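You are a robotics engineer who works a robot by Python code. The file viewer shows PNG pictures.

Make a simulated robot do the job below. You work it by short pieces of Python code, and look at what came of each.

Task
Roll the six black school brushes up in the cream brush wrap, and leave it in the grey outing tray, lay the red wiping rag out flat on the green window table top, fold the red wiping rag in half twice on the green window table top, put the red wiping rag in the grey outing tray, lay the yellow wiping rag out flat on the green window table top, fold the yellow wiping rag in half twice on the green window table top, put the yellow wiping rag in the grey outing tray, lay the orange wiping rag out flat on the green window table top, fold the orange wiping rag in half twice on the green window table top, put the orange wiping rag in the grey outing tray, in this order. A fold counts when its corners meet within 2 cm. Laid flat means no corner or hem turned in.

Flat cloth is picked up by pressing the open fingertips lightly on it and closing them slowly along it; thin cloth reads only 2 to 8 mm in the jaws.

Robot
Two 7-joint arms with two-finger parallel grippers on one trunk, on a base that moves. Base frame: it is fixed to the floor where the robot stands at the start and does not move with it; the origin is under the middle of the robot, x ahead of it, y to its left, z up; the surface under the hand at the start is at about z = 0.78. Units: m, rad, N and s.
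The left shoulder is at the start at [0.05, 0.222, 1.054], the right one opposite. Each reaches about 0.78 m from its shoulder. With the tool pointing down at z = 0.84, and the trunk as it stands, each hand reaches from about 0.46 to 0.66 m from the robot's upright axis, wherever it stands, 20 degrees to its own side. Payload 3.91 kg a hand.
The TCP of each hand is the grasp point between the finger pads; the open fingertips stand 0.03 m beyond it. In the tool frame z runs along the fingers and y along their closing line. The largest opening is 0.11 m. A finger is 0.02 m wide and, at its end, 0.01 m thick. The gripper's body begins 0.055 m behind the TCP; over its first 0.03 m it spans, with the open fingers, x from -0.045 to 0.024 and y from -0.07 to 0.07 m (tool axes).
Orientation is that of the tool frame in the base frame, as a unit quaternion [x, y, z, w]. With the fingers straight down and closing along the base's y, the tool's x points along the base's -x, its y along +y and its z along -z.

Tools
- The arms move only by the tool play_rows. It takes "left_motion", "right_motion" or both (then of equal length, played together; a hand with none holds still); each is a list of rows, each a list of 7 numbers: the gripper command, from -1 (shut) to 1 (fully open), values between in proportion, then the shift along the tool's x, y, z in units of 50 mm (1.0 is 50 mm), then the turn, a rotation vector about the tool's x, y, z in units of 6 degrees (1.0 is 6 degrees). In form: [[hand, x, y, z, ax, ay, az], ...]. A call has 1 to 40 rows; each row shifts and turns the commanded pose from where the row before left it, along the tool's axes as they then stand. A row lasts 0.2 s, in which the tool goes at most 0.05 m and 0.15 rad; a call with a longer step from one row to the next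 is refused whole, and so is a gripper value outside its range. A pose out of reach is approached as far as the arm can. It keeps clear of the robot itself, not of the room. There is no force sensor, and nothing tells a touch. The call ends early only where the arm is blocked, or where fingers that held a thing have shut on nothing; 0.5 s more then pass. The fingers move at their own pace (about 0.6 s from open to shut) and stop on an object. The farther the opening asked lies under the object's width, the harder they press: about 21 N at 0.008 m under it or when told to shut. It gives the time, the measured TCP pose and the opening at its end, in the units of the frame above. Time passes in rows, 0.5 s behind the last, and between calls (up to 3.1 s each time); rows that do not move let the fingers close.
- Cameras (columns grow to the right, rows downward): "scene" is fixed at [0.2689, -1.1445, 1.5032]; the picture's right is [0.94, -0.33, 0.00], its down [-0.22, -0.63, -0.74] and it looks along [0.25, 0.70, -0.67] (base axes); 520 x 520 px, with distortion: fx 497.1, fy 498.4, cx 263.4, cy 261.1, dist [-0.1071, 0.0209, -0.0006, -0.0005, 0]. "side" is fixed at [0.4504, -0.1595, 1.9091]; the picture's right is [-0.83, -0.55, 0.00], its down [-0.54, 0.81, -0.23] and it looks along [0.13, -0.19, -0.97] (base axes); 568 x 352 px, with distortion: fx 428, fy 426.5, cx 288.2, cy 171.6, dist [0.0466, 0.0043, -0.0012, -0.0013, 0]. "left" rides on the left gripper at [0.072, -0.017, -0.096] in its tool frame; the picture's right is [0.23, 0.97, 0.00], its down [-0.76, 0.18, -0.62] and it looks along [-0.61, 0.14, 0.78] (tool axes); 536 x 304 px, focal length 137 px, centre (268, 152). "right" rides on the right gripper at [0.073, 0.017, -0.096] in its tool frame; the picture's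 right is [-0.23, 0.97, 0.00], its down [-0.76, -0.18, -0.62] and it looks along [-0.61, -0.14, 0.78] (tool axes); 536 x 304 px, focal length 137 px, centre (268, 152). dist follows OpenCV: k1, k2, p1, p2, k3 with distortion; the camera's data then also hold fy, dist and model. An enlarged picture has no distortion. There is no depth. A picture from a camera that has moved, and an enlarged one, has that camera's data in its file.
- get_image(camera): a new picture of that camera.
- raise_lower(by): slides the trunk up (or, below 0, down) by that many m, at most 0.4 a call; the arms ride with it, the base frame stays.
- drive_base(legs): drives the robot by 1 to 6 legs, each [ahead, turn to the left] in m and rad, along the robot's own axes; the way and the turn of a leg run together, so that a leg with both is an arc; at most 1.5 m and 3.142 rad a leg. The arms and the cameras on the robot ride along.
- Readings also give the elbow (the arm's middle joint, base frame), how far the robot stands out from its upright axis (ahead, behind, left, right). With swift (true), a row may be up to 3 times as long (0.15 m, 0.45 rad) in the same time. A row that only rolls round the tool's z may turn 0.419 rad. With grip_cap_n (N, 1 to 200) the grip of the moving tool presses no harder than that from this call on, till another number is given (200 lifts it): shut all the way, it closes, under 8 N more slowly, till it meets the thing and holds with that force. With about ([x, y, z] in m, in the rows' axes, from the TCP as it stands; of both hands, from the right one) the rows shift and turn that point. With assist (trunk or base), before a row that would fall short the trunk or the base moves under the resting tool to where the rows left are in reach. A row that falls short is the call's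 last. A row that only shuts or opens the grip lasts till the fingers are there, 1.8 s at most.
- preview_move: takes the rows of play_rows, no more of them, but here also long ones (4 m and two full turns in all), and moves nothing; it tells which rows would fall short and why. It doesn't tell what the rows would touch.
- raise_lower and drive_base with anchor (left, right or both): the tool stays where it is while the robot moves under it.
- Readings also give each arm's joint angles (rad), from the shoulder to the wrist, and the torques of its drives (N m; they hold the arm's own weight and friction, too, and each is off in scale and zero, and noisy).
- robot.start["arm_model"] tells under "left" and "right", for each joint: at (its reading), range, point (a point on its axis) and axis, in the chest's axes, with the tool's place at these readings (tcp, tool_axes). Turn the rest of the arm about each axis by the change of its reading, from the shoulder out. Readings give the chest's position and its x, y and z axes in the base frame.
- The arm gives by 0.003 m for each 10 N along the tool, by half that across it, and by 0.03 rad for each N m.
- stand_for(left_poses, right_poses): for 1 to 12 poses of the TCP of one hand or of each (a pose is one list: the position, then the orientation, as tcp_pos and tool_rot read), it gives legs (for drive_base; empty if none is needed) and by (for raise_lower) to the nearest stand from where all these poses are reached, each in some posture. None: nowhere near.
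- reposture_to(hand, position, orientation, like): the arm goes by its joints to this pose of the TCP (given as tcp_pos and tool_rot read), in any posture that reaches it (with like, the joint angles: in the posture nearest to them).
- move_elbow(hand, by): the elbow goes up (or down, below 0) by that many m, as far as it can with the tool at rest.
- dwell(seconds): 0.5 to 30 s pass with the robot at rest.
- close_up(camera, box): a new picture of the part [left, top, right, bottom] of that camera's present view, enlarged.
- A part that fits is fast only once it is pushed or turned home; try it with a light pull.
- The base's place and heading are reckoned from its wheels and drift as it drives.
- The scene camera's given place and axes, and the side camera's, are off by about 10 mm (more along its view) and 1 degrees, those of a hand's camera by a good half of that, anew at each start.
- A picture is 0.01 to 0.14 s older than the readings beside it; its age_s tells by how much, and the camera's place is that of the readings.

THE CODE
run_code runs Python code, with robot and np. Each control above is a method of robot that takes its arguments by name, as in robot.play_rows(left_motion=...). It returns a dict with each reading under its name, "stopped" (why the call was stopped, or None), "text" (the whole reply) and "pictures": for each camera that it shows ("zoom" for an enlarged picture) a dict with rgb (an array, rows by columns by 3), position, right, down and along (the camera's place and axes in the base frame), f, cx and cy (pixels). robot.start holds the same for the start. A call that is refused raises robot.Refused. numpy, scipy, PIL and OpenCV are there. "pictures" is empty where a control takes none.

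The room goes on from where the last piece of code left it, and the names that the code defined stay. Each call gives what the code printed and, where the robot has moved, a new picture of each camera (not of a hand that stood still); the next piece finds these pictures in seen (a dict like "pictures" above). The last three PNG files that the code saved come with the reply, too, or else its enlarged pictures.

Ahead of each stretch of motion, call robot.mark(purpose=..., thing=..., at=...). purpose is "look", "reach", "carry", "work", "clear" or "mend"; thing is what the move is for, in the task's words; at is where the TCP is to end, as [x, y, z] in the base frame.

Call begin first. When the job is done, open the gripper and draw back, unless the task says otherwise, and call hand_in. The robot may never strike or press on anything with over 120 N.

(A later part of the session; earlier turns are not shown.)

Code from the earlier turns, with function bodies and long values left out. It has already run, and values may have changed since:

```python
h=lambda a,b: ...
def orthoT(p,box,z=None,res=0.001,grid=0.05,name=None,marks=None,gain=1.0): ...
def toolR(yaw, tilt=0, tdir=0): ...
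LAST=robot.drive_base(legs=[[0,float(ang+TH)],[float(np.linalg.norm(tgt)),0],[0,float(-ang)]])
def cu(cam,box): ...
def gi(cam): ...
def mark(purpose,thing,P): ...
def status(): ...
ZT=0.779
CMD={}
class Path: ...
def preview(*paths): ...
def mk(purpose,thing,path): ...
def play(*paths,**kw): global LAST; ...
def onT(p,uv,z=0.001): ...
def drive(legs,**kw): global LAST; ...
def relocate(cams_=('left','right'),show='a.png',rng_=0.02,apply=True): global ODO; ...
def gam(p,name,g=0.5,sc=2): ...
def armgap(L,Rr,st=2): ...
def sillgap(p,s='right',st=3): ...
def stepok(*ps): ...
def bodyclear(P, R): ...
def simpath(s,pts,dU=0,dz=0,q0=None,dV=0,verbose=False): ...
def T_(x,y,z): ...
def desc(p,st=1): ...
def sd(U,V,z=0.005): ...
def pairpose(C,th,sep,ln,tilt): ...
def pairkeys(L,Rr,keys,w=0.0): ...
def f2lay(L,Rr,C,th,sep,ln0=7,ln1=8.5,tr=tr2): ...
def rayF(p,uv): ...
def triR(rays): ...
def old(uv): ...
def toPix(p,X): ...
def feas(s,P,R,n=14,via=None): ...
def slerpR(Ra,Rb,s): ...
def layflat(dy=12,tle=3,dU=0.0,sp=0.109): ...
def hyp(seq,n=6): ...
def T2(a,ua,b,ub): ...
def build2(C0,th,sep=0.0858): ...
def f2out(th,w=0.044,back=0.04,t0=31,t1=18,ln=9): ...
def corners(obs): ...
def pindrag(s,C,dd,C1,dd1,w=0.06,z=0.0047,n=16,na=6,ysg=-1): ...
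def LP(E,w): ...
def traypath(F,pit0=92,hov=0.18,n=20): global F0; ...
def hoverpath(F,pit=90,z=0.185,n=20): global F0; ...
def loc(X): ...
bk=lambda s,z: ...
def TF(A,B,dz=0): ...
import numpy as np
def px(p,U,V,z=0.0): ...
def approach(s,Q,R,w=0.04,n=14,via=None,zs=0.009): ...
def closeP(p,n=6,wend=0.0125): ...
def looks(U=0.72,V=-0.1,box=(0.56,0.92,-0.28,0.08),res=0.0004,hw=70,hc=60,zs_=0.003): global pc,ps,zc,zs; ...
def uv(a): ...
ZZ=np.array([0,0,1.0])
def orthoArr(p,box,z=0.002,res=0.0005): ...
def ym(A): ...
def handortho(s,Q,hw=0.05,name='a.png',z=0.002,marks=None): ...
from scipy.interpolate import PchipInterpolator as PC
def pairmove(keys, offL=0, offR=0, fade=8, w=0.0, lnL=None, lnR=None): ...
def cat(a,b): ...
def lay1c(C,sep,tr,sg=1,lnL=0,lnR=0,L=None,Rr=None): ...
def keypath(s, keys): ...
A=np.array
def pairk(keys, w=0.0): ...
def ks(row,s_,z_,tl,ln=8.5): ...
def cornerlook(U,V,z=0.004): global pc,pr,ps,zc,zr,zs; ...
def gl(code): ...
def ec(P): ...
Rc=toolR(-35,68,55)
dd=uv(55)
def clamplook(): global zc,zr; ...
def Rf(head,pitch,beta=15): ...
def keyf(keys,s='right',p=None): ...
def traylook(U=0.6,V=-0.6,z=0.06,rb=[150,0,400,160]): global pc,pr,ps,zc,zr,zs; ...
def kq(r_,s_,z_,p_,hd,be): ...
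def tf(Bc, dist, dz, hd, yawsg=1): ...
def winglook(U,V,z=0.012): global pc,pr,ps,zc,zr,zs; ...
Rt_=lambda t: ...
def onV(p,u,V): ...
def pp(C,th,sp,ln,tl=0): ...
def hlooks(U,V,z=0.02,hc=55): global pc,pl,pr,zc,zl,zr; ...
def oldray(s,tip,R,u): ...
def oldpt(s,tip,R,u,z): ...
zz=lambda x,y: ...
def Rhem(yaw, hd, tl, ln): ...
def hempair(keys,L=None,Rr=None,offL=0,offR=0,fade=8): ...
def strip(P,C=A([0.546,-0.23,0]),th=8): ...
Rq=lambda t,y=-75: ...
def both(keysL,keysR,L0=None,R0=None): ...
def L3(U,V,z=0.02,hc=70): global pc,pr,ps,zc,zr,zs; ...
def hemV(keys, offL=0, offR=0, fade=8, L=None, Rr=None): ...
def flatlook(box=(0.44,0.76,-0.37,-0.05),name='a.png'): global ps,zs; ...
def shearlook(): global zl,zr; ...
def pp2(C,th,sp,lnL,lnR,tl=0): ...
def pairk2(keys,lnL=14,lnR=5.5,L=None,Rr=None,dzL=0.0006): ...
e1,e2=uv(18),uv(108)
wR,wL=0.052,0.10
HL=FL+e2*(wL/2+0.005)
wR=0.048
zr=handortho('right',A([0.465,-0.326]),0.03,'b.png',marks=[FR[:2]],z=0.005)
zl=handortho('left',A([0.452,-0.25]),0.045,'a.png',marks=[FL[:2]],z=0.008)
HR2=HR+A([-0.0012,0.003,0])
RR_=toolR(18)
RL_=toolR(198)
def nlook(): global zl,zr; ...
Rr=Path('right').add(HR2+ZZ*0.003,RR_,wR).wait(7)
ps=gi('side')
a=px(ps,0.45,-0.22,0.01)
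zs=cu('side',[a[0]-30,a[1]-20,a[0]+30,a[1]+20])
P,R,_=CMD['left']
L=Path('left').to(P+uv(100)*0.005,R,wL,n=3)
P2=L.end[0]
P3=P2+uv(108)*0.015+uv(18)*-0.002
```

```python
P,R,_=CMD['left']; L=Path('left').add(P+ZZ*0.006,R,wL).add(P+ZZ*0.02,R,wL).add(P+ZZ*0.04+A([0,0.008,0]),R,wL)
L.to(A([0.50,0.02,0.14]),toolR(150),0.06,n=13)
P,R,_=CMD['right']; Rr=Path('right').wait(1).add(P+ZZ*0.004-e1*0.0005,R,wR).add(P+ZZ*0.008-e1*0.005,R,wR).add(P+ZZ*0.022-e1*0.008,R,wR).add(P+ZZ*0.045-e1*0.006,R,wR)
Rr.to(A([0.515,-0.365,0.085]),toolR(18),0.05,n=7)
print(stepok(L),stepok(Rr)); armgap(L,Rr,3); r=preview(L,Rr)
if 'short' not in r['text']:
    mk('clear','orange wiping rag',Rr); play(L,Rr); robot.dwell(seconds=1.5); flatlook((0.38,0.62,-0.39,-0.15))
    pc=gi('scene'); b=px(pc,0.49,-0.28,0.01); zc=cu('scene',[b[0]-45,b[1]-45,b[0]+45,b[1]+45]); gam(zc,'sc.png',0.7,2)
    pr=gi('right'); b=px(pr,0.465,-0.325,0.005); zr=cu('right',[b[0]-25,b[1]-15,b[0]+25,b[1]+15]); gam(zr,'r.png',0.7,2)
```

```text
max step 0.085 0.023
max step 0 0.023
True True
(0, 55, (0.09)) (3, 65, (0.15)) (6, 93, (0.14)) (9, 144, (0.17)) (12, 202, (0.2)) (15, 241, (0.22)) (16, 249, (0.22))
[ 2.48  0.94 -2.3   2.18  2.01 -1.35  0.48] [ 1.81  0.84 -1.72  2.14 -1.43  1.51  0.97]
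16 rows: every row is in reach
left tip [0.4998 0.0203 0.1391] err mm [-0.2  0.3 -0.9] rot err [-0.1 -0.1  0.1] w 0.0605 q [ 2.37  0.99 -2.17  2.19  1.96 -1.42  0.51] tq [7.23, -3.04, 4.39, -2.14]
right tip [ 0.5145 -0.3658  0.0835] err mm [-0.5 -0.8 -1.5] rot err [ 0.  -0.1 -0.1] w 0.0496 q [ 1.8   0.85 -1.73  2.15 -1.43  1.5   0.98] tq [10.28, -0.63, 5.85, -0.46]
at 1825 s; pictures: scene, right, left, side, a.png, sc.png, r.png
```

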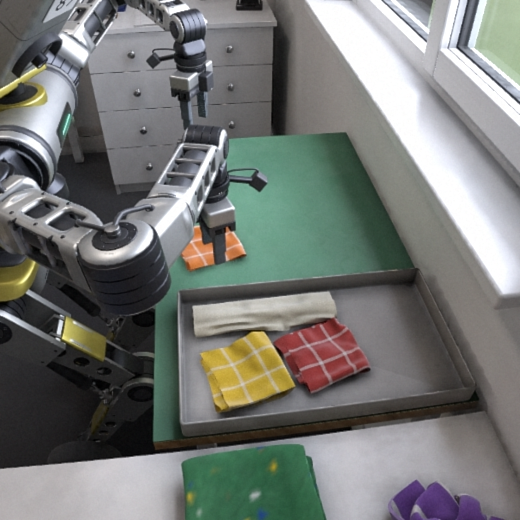

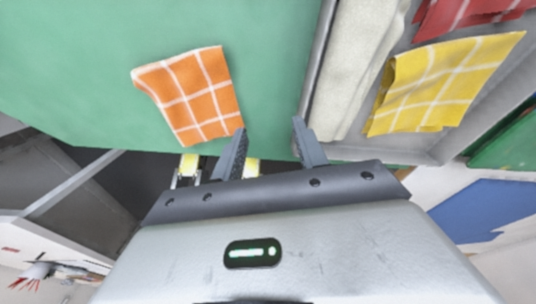

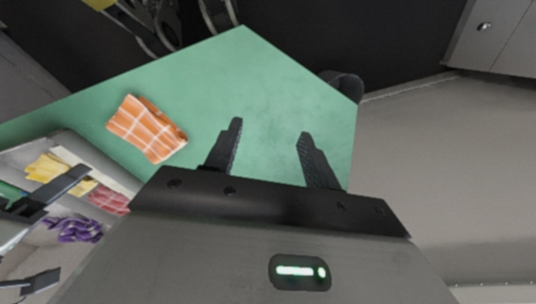

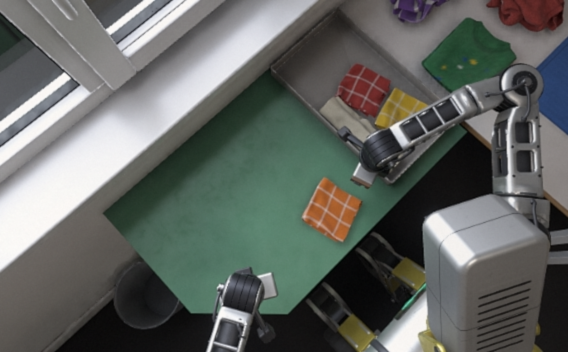

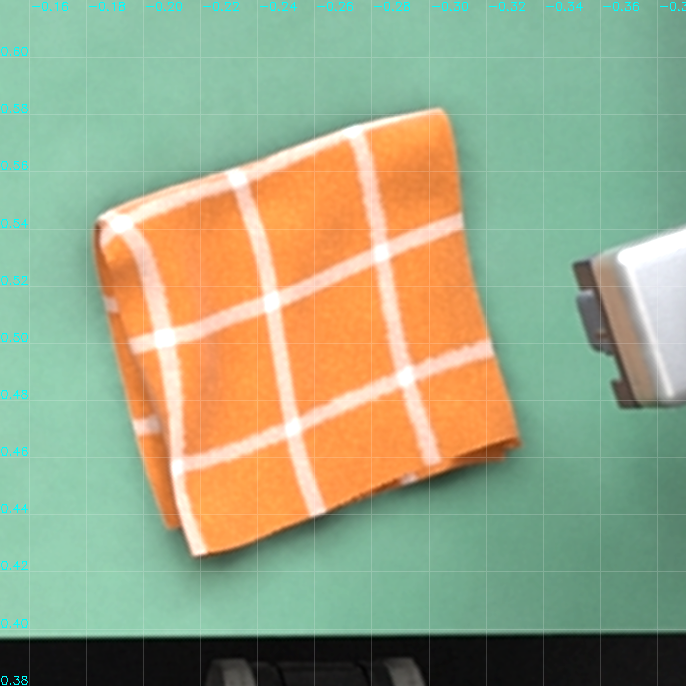

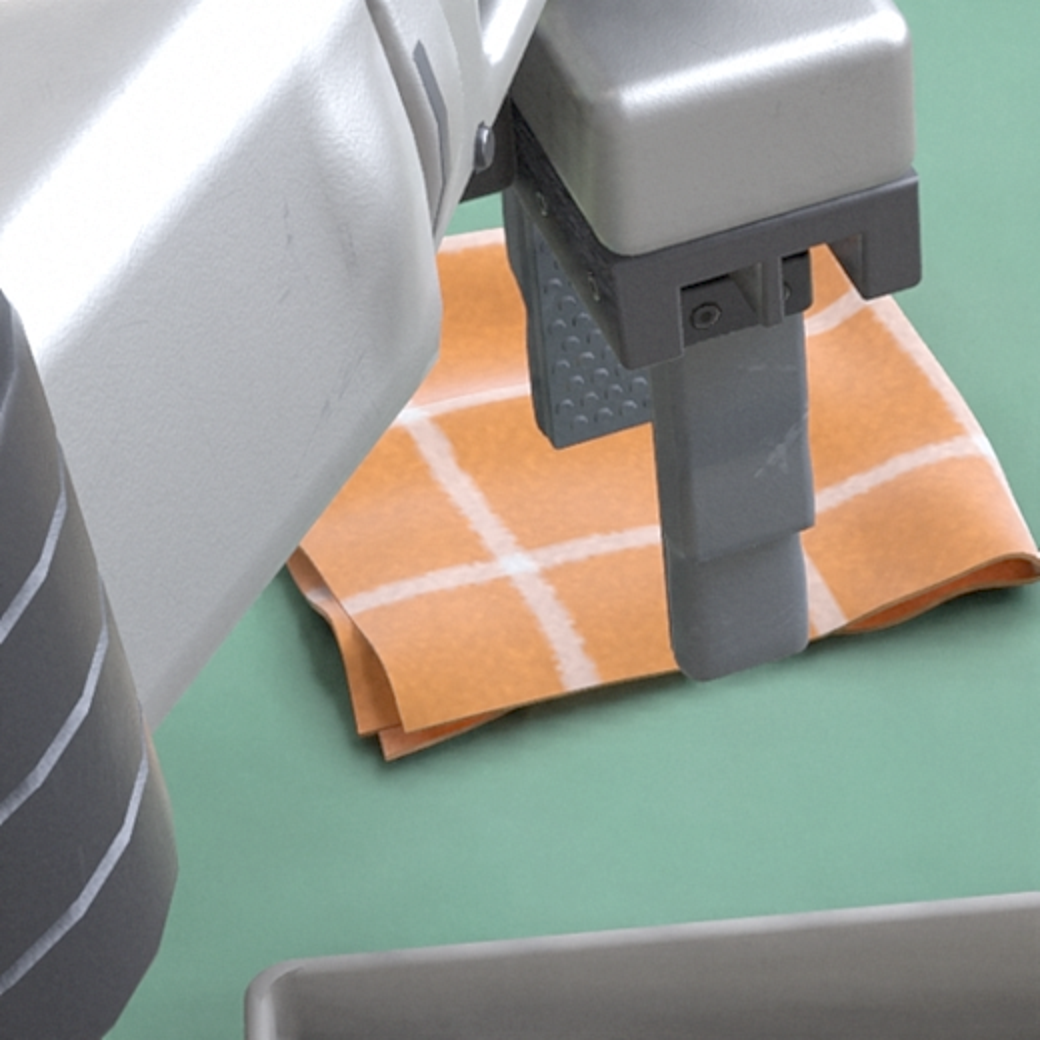

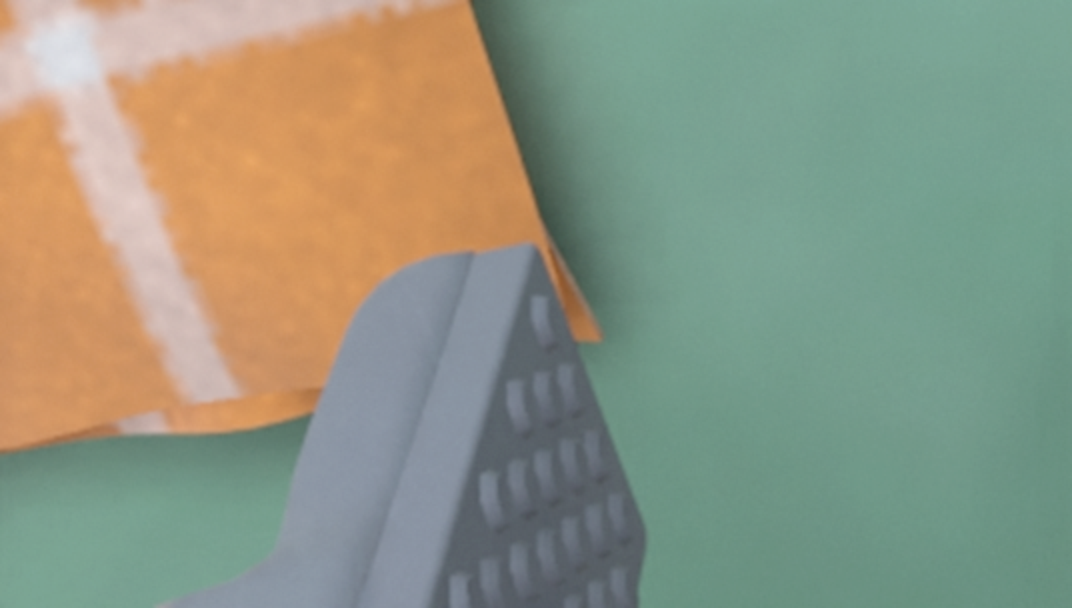

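```python
pc=gi('scene'); b=px(pc,0.478,-0.326,0.004); zc=cu('scene',[b[0]-14,b[1]-14,b[0]+14,b[1]+14]); gam(zc,'sc.png',0.6,2)
ps=gi('side'); a=px(ps,0.47,-0.325,0.004); zs=cu('side',[a[0]-16,a[1]-10,a[0]+16,a[1]+10]); gam(zs,'o1.png',0.7,2)
pr=gi('right'); b=px(pr,0.50,-0.32,0.005); zr=cu('right',[b[0]-50,b[1]-32,b[0]+50,b[1]+32]); gam(zr,'r.png',0.6,2)
```

```text
at 1825 s; pictures: sc.png, o1.png, r.png
```

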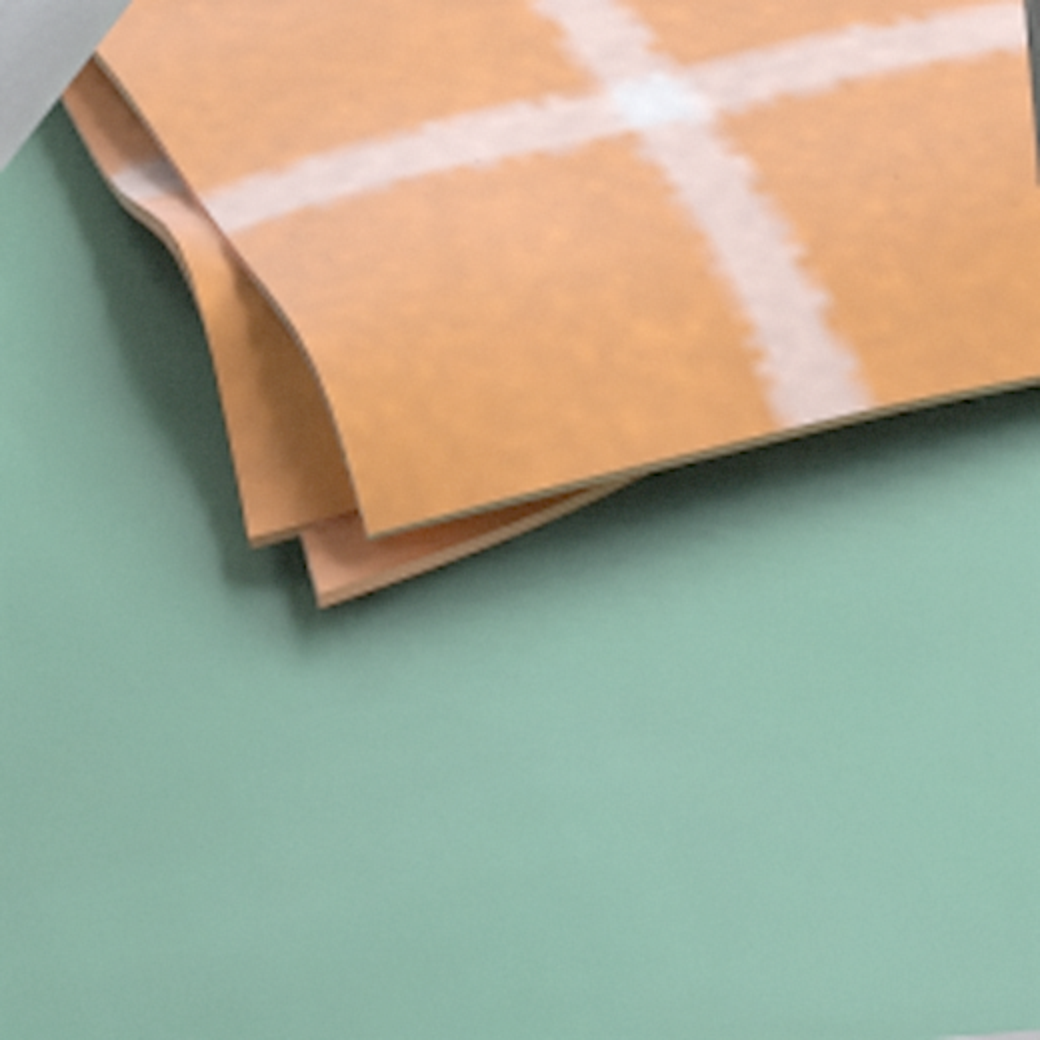

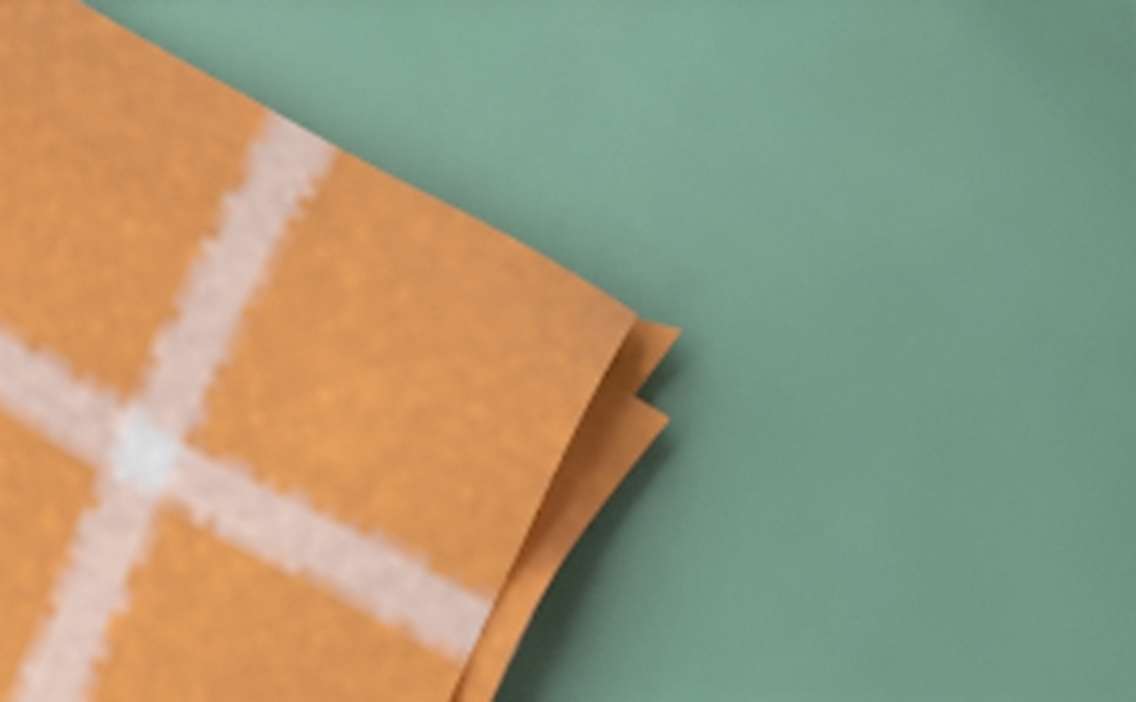

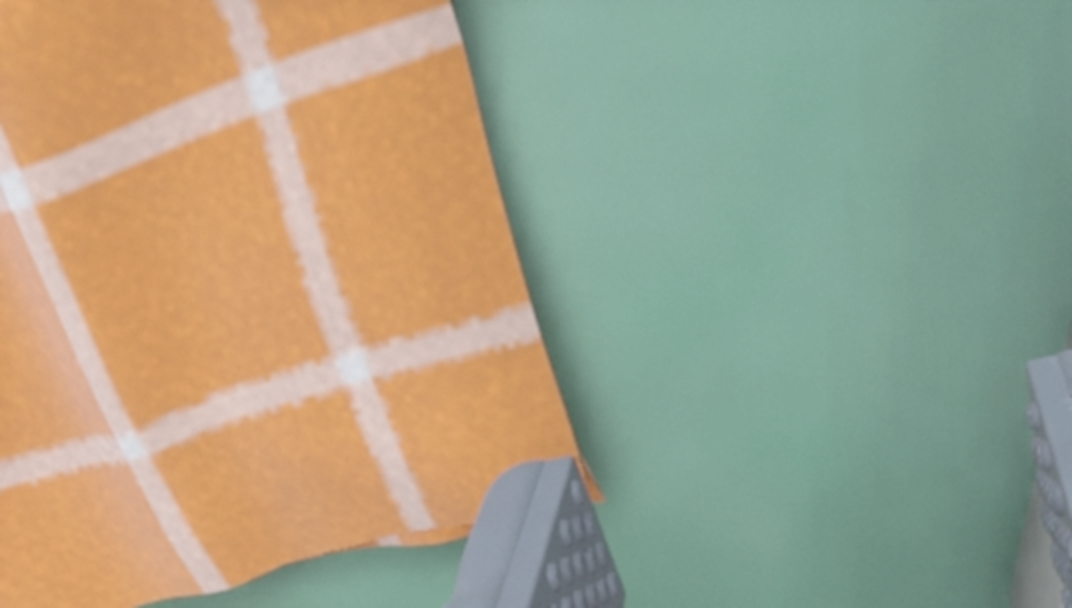

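```python
print(Rc,dd); print(LAST['text'][:1500])
ps=gi('side'); a=px(ps,0.68,-0.54); zs=cu('side',[a[0]-120,a[1]-85,a[0]+120,a[1]+75]); orthoT(zs,(0.43,0.93,-0.70,-0.36),z=ZT+0.008,res=0.0005,grid=0.02,name='a.png',gain=1.6);
```

```text
[[ 0.8192 -0.2149  0.5318]
 [-0.5736 -0.3069  0.7595]
 [ 0.     -0.9272 -0.3746]] [0.5736 0.8192 0.    ]
time_s: 1823.6
left_tcp_pos: [0.4853, -0.0893, 0.9481]
left_tool_rot: [0.354, 0.935, -0.001, 0.001]
left_grip_width: 0.0605
left_joint angles: [2.372, 0.991, -2.173, 2.187, 1.963, -1.421, 0.513]
left_joint torques: [7.23, -3.04, 4.39, -2.14, -0.18, -0.05, -0.18]
left_elbow: [0.374, 0.176, 1.172]
right_tcp_pos: [0.4222, -0.4706, 0.8925]
right_tool_rot: [0.998, 0.055, 0.001, 0.0]
right_grip_width: 0.0496
right_joint angles: [1.803, 0.846, -1.726, 2.15, -1.433, 1.503, 0.976]
right_joint torques: [10.28, -0.63, 5.85, -0.46, -0.12, -0.04, 0.11]
right_elbow: [0.27, -0.716, 1.099]
left joints allow a turn about the tool's z of: [3.491, -2.618]
right joints allow a turn about the tool's z of: [2.094, -3.84]
trunk travel left (down, up): [-0.295, 0.187]
robot x, y, heading: [0.1048, -0.2422, -0.204]
stands out: [0.46, 0.29, 0.53, 0.5]
chest position: [0.1046, -0.2412, 1.0533]
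chest axes: [[0.98, -0.1992, 0.0], [0.1992, 0.98, 0.0001], [0.0, -0.0001, 1.0]]
at 1825 s; pictures: a.png
```

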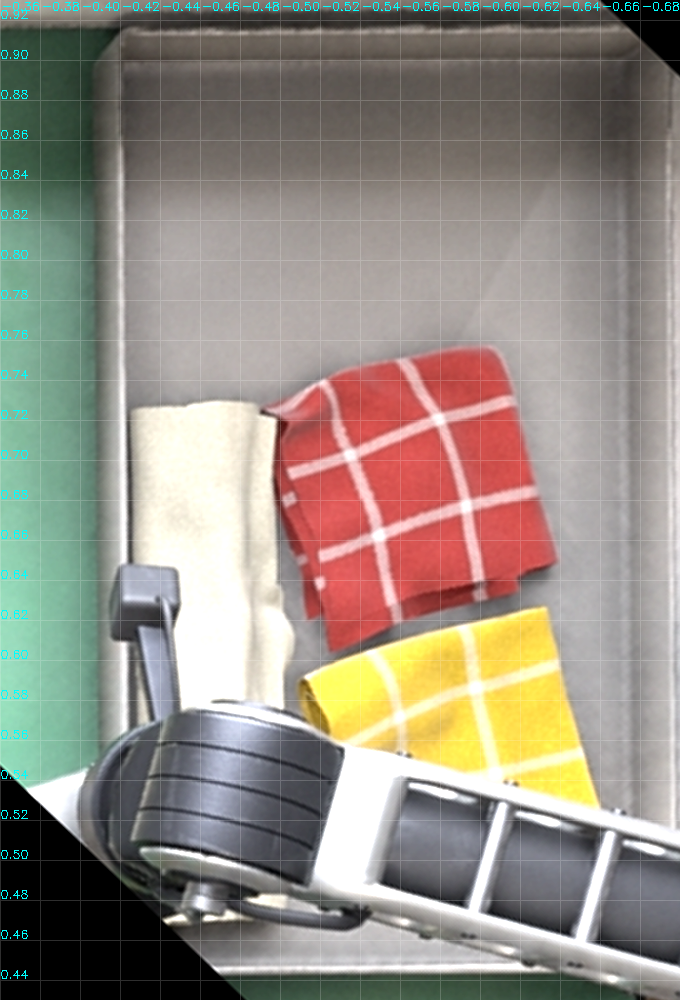

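```python
FLIP=np.diag([-1.,-1,1])
def Rg(head,pitch,beta): return Rf(head,pitch,-beta)@FLIP
def keyg(keys,p):
    K=np.array(keys,float); f=PC(K[:,0],K[:,1:])
    for i in range(1,int(K[-1,0])+1):
        U,V,z,hd,pt,be,w=f(i); p.add(A([U,V,z]),Rg(hd,pt,be),float(w))
    return p
KT=[(0,0.82,-0.372,0.158,80,80,27,0),(4,0.815,-0.41,0.148,80,76,27,0),(7,0.811,-0.445,0.132,80,70,27,0),(10,0.807,-0.482,0.108,79,64,27,0),(13,0.803,-0.52,0.078,78,58,27,0),(16,0.799,-0.555,0.048,76,53,27,0),(19,0.795,-0.58,0.027,75,50,27,0)]
p=Path('right').to(A([0.65,-0.3,0.2]),toolR(90),0,n=14); p.to(A(KT[0][1:4]),Rg(*KT[0][4:7]),0,n=14); keyg(KT,p)
Pe,Re,_=p.end
for s_,z_ in ((.007,.003),(.015,.01),(.025,.02),(.035,.032),(.043,.047)): p.add(Pe-uv(60)*s_+ZZ*z_,Re,0.026)
sillgap(p,st=2); bad,Q=simpath('right',p.pts); print(bad); print(Q[[28,35,41,47,52]].round(2)); r=preview(p)
def lowest(P,R,hy=0.066):
    pts=[(x,y,z) for x in (-0.026,0.026) for y in (-hy,hy) for z in (-0.085,-0.135)]+[(x,y,z) for x in (0.06,0.092) for y in (-0.005,0.04) for z in (-0.115,-0.15)]
    X=P+np.array(pts)@R.T; return X[X[:,2].argsort()[:3]].round(3)
print(lowest(Pe,Re))
```

```text
sill/wall [(0, 239, 301), (2, 227, 289), (4, 211, 273), (6, 194, 256), (8, 182, 244), (10, 165, 227), (12, 148, 210), (14, 139, 201), (16, 124, 186), (18, 105, 167), (20, 84, 146), (22, 67, 129), (24, 54, 116), (26, 40, 102), (28, 28, 90), (30, 31, 93), (32, 35, 97), (34, 38, 100), (36, 45, 104), (38, 58, 108), (40, 74, 113), (42, 90, 117), (44, 105, 122), (46, 118, 126), (48, 124, 132), (50, 120, 141), (52, 111, 150)] [ 1.26  1.09 -1.24  1.07 -1.12  0.95 -2.95]
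[]
[[ 1.74  0.48 -1.6   1.13 -1.7   1.24 -2.24]
 [ 1.63  0.74 -1.53  1.24 -1.6   1.09 -2.37]
 [ 1.43  0.93 -1.43  1.19 -1.37  0.9  -2.64]
 [ 1.22  0.98 -1.31  1.02 -1.11  0.82 -2.96]
 [ 1.26  1.09 -1.24  1.07 -1.12  0.95 -2.95]]
52 rows: every row is in reach
[[ 0.712 -0.653  0.034]
 [ 0.752 -0.679  0.052]
 [ 0.682 -0.674  0.068]]
at 1825 s; pictures: scene, side
```

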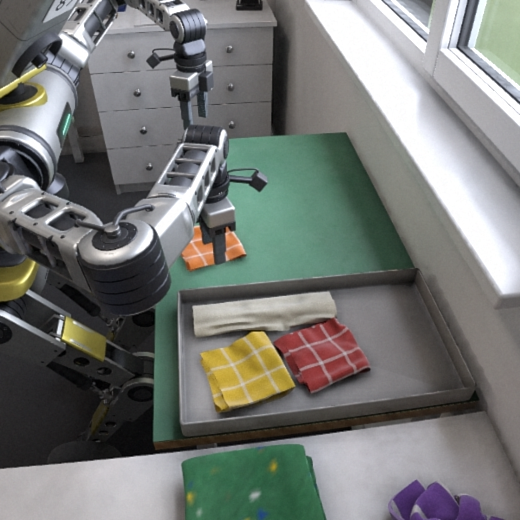

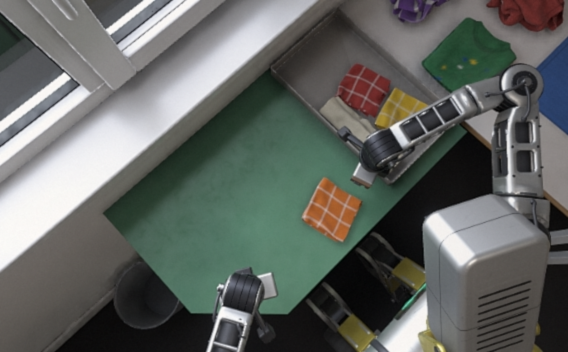

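```python
Cp=A([0.503,-0.258]); Cq=A([0.433,-0.243])
p=pindrag('right',Cp,106,Cq,86,w=0.05,z=0.004,n=16,na=9)
P,R,w=p.end; p.add(P+ZZ*0.006,R,w).add(P+ZZ*0.02,R,w).add(P+ZZ*0.045,R,w)
print(stepok(p)); r=preview(p); armgap(Path('left'),p,6)
if 'short' not in r['text']:
    mk('carry','orange wiping rag',p); play(p); flatlook((0.33,0.57,-0.37,-0.13)); clamplook()
```

```text
max step 0.044 0.025
True
31 rows: every row is in reach
(0, 249, (0.22)) (6, 170, (0.22)) (12, 166, (0.22)) (18, 163, (0.22)) (24, 157, (0.22)) (30, 150, (0.22)) (31, 141, (0.22))
[ 2.37  0.99 -2.17  2.18  1.97 -1.43  0.51] [ 1.71  0.4  -1.71  2.24 -1.52  1.42  1.9 ]
right tip [ 0.4322 -0.2441  0.0475] err mm [-0.8 -1.1 -1.5] rot err [-0.1 -0.1  0.2] w 0.0496 q [ 1.7   0.4  -1.71  2.25 -1.53  1.43  1.9 ] tq [10.33, -0.1, 5.48, -0.08]
at 1832 s; pictures: scene, right, side, a.png, r.png, sc.png
```

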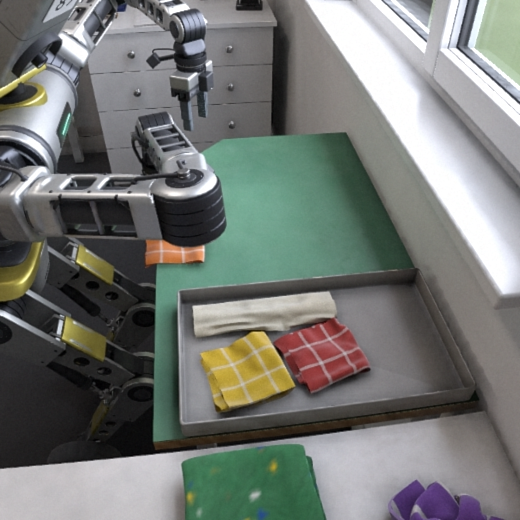

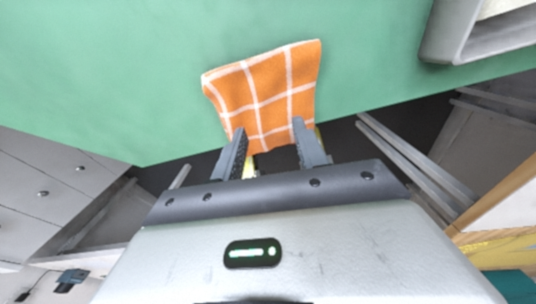

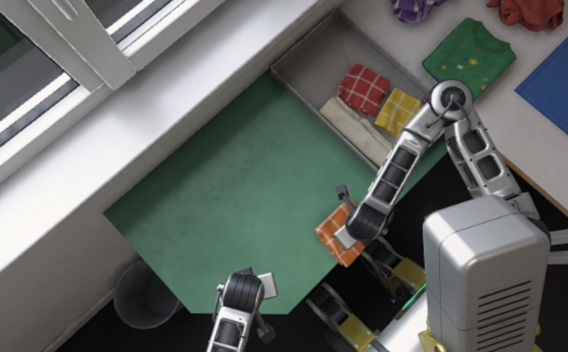

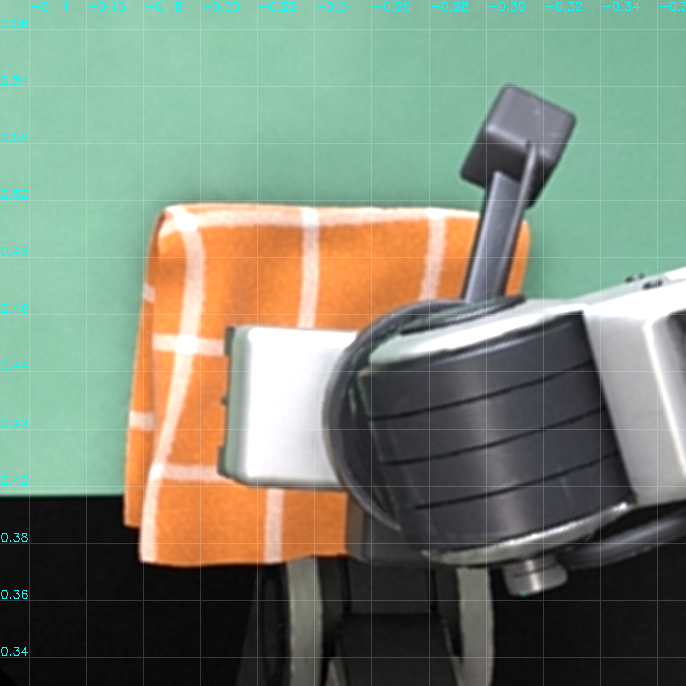

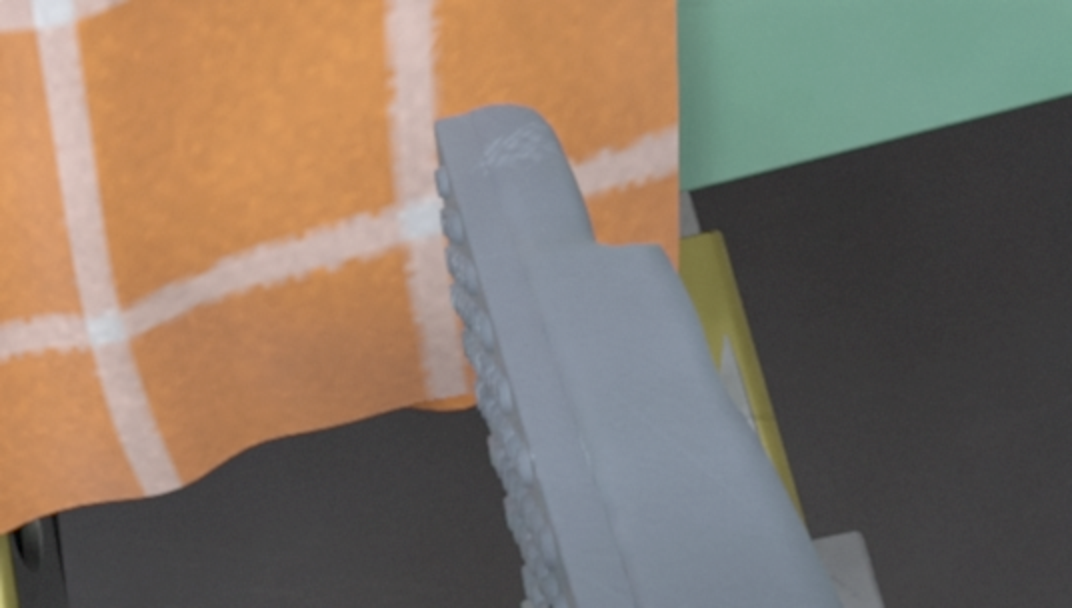

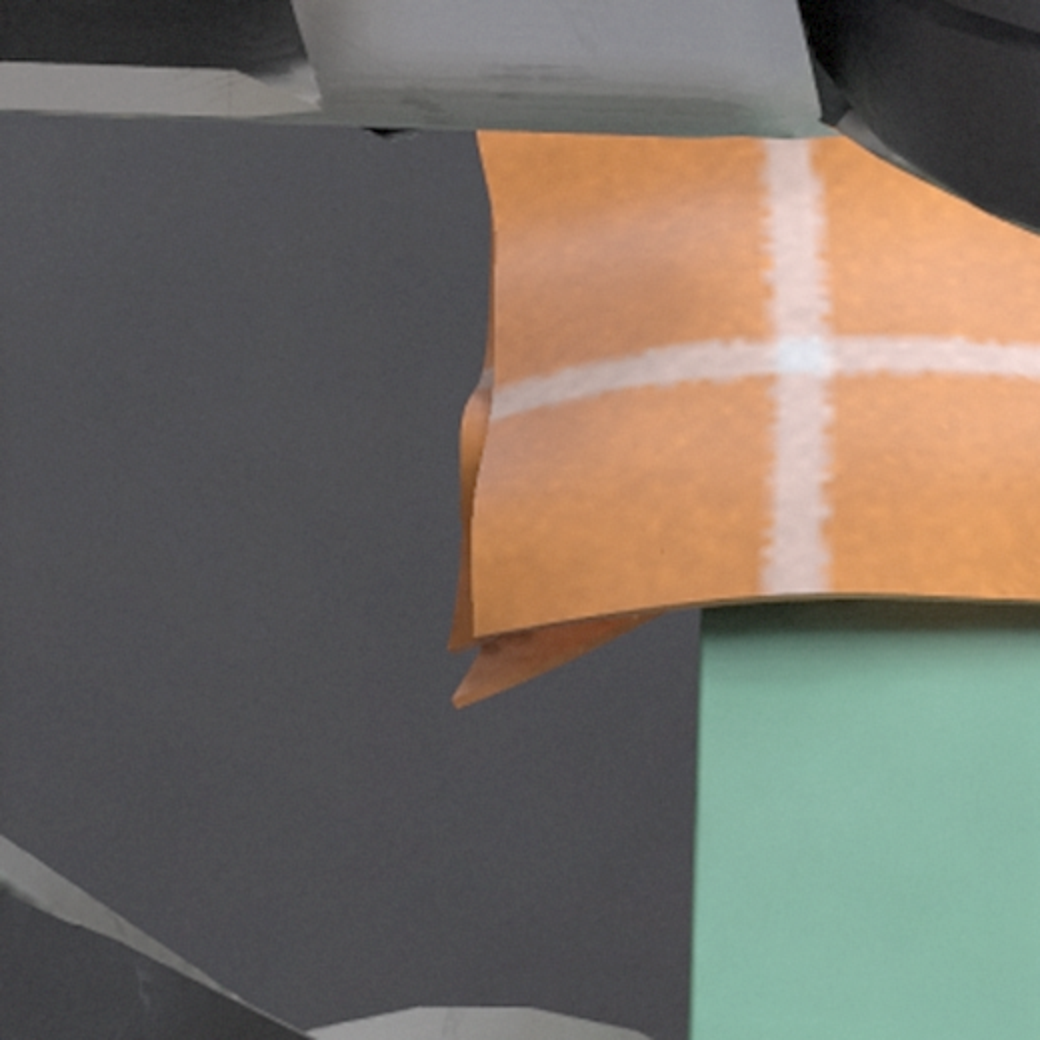

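```python
mark('reach','orange wiping rag',A([0.26,-0.243,ZT+0.08]))
drive([[-0.17,0]]); relocate(); status()
E=A([0.386,-0.262,-0.024]); Pp=LP(E-dd*0.032,0.05); print(Pp)
p=Path('right').to(Pp,Rc,0.05,n=16,via=[A([0.30,-0.27,0.03])]); print(stepok(p)); r=preview(p); print([round(bodyclear(P,R),3) for P,R,_ in p.pts]); armgap(Path('left'),p,4)
```

```text
chest [-0.0182 -0.2052  1.0536] heading 0.2 None
points 126 inliers 122 ODO [ 0.0044  0.0072 -0.017 ] -> [ 0.0048  0.0069 -0.019 ]
left tcp [0.3245 0.0202 0.9475] tip [0.3246 0.0201 0.9175] z [ 0. -0. -1.] yaw 150.1 w 0.0605 q [ 2.38  0.99 -2.19  2.19  1.96 -1.41  0.51] tq [7.16, -4.21, 4.68, -2.19, -0.2, 0.02, -0.12] elb z 1.174
right tcp [ 0.2573 -0.244   0.8563] tip [ 0.2573 -0.244   0.8263] z [ 0. -0. -1.] yaw -3.7 w 0.0496 q [ 1.7   0.4  -1.71  2.25 -1.53  1.42  1.9 ] tq [10.03, 0.67, 5.4, 0.2, -0.07, -0.04, 0.06] elb z 1.088
t 1833.4 stopped None chest [-0.0177 -0.205   1.0536]
[ 0.373  -0.2805 -0.0008]
max step 0.081 0.011
True
16 rows: every row is in reach
[np.float64(0.169), np.float64(0.167), np.float64(0.163), np.float64(0.158), np.float64(0.151), np.float64(0.143), np.float64(0.134), np.float64(0.123), np.float64(0.112), np.float64(0.099), np.float64(0.087), np.float64(0.074), np.float64(0.061), np.float64(0.048), np.float64(0.036), np.float64(0.024), np.float64(0.016)]
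(0, 142, (0.22)) (4, 191, (0.22)) (8, 226, (0.22)) (12, 262, (0.22)) (16, 294, (0.22))
[ 2.38  0.99 -2.19  2.19  1.97 -1.41  0.51] [ 0.52  1.12 -1.18  2.22 -2.82  0.22  2.17]
at 1833 s; pictures: scene, right, left, side, a.png
```

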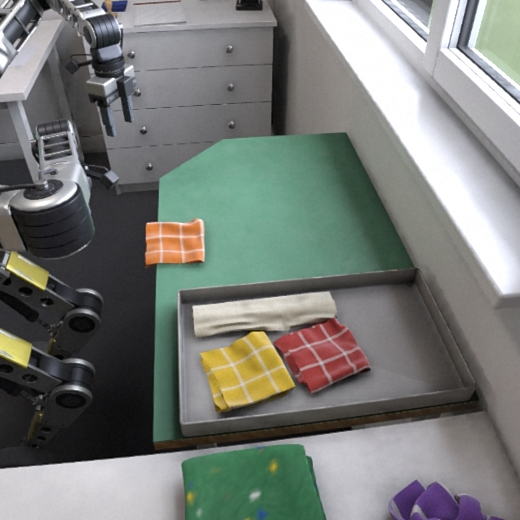

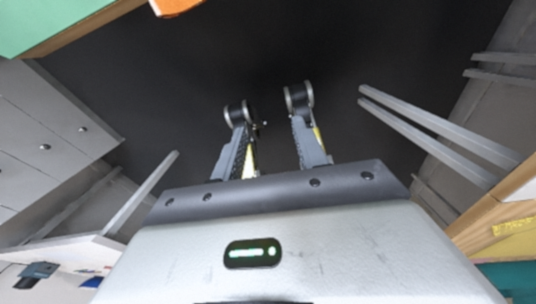

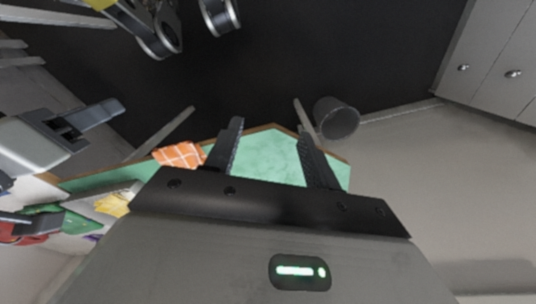

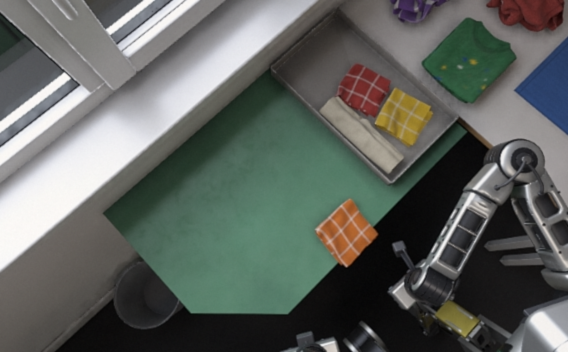

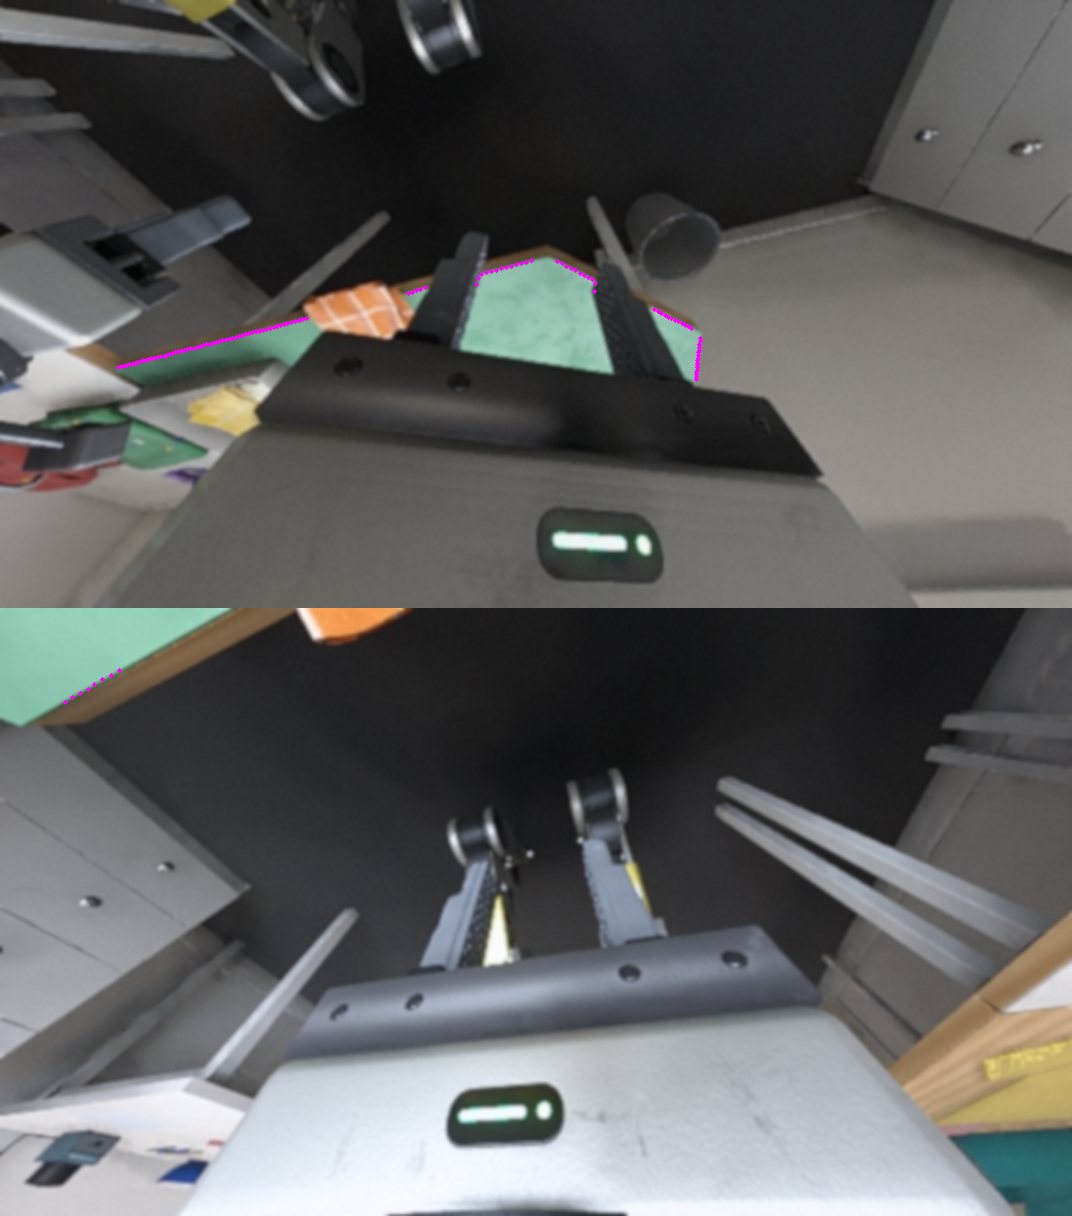

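```python
Pm=Pp-dd*0.03+A([0,0,-0.022])
p=Path('right').to(Pm,Rc,0.05,n=16,via=[A([0.30,-0.28,0.015])]); print(stepok(p)); r=preview(p); print([round(float(bodyclear(P,R)),3) for P,R,_ in p.pts][-5:])
if 'short' not in r['text']:
    mk('reach','orange wiping rag',p); play(p); status()
    pr=gi('right'); b=px(pr,0.385,-0.285,0.0); zr=cu('right',[b[0]-32,b[1]-20,b[0]+32,b[1]+20]); gam(zr,'r.png',0.55,2); print(zr['position'])
    ps=gi('side'); a=px(ps,0.385,-0.285,0.0); zs=cu('side',[a[0]-16,a[1]-10,a[0]+16,a[1]+10]); gam(zs,'o1.png',0.7,2)
```

```text
max step 0.081 0.012
True
16 rows: every row is in reach
[0.051, 0.039, 0.031, 0.029, 0.031]
right tip [ 0.3563 -0.3052 -0.0232] err mm [ 0.5 -0.1 -0.4] rot err [ 0.2  0.2 -0.1] w 0.0496 q [ 0.34  1.18 -1.09  2.2  -2.85  0.1   2.13] tq [6.33, 5.3, 4.44, 4.37]
left tcp [0.324  0.0201 0.9474] tip [0.3241 0.02   0.9174] z [ 0. -0. -1.] yaw 150.1 w 0.0605 q [ 2.38  0.99 -2.19  2.19  1.97 -1.41  0.51] tq [7.49, -4.11, 4.39, -2.02, -0.14, -0.02, -0.17] elb z 1.174
right tcp [ 0.3403 -0.328   0.767 ] tip [ 0.3563 -0.3052  0.7558] z [ 0.53  0.76 -0.37] yaw -35.1 w 0.0496 q [ 0.34  1.18 -1.09  2.2  -2.85  0.1   2.13] tq [6.33, 5.3, 4.44, 4.37, -0.07, -0.87, 0.03] elb z 0.935
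t 1837.6 stopped None chest [-0.0182 -0.205   1.053 ]
[ 0.2365 -0.5156  0.7911]
at 1838 s; pictures: scene, right, side, r.png, o1.png
```

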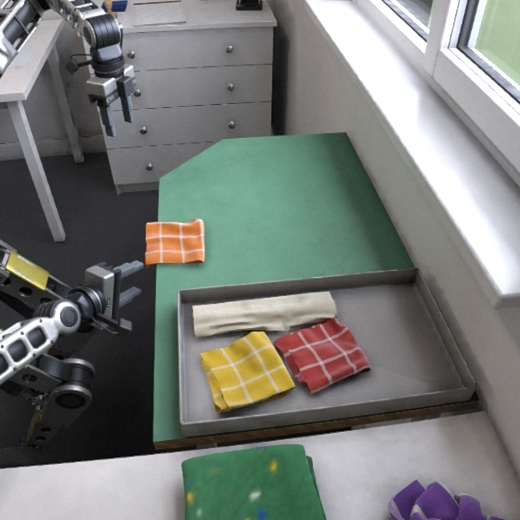

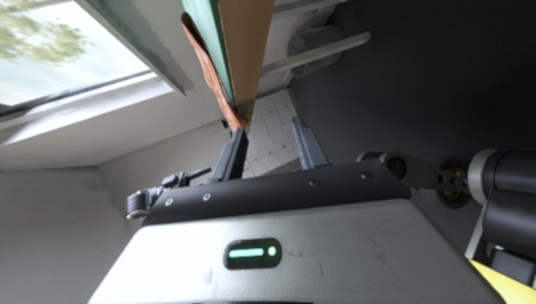

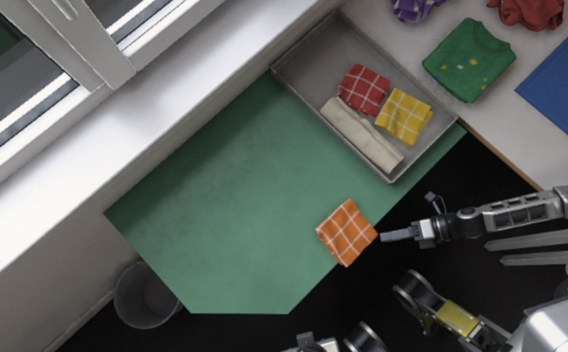

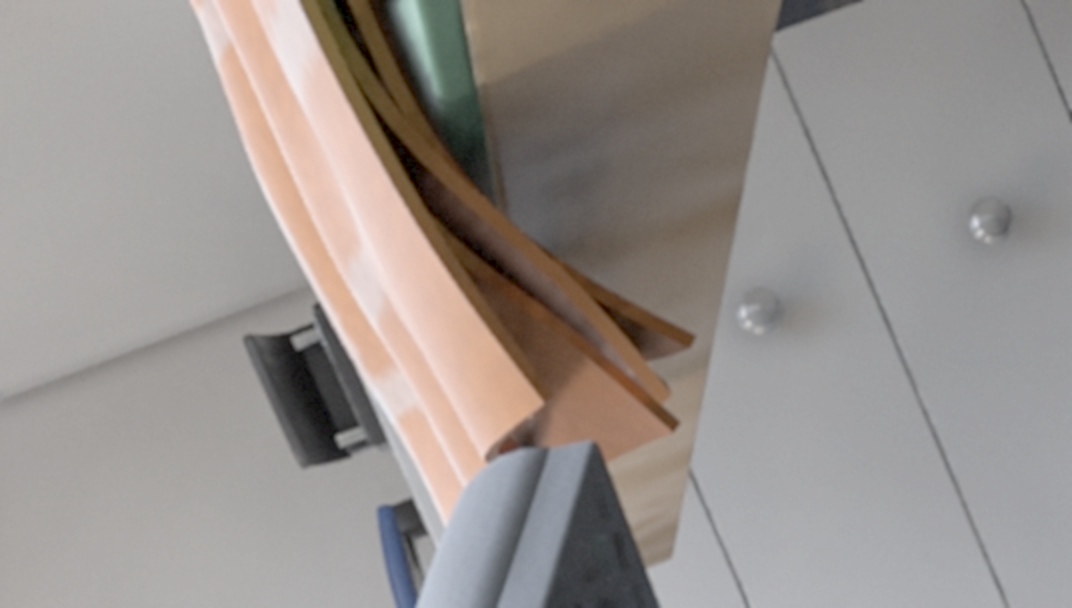

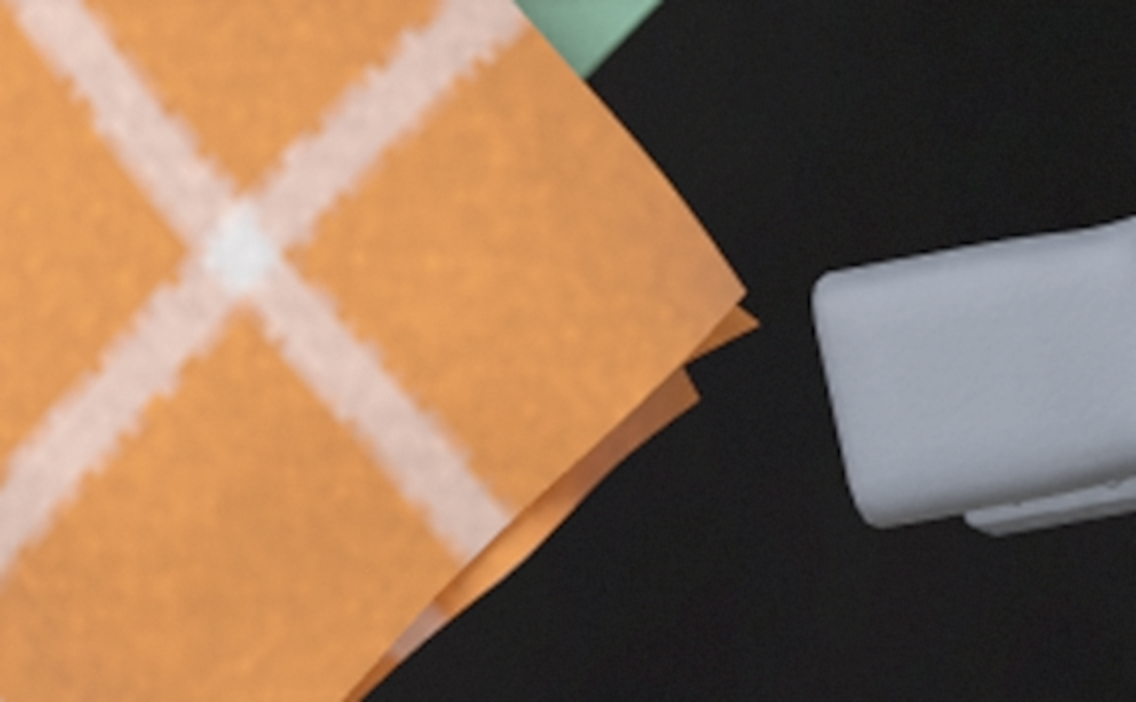

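```python
X=corners({'Tn':[(zs,(746,293)),(zr,(542,403))],'Bn':[(zs,(699,399)),(zr,(677,428))],'Bf':[(zs,(759,324)),(zr,(668,395))]})
o,dv=rayF(zr,h(693,342)); print([ (o+dv*((V-o[1])/dv[1])).round(4) for V in (-0.295,-0.288,-0.28)])
print(onT(zs,h(590,78),0.0), 'table edge in side view')
E0=A([0.386,-0.268,-0.025]); w=0.05
p=Path('right').add(Pm+ZZ*0.008,Rc,w).add(Pm+ZZ*0.016+dd*0.004,Rc,w).add(Pm+ZZ*0.0205+dd*0.013,Rc,w)
p.to(LP(E0,w),Rc,w,n=8); print(stepok(p),[round(float(bodyclear(P,R)),3) for P,R,_ in p.pts]); r=preview(p)
```

```text
Tn [ 0.3757 -0.2983  0.0039] [0.8 0.8]
Bn [ 0.3717 -0.291  -0.0052] [0.7 0.7]
Bf [ 0.3726 -0.2991 -0.0047] [0.6 0.6]
Tn Bn 12.4
Tn Bf 9.1
Bn Bf 8.2
[array([ 0.3758, -0.295 , -0.0084]), array([ 0.3772, -0.288 , -0.0093]), array([ 0.3789, -0.28  , -0.0104])]
[ 0.3979 -0.3029  0.    ] table edge in side view
max step 0.0 0.01
True [0.031, 0.031, 0.028, 0.024, 0.022, 0.019, 0.015, 0.011, 0.008, 0.007, 0.007, 0.007]
11 rows: every row is in reach
at 1838 s; pictures: scene, side
```

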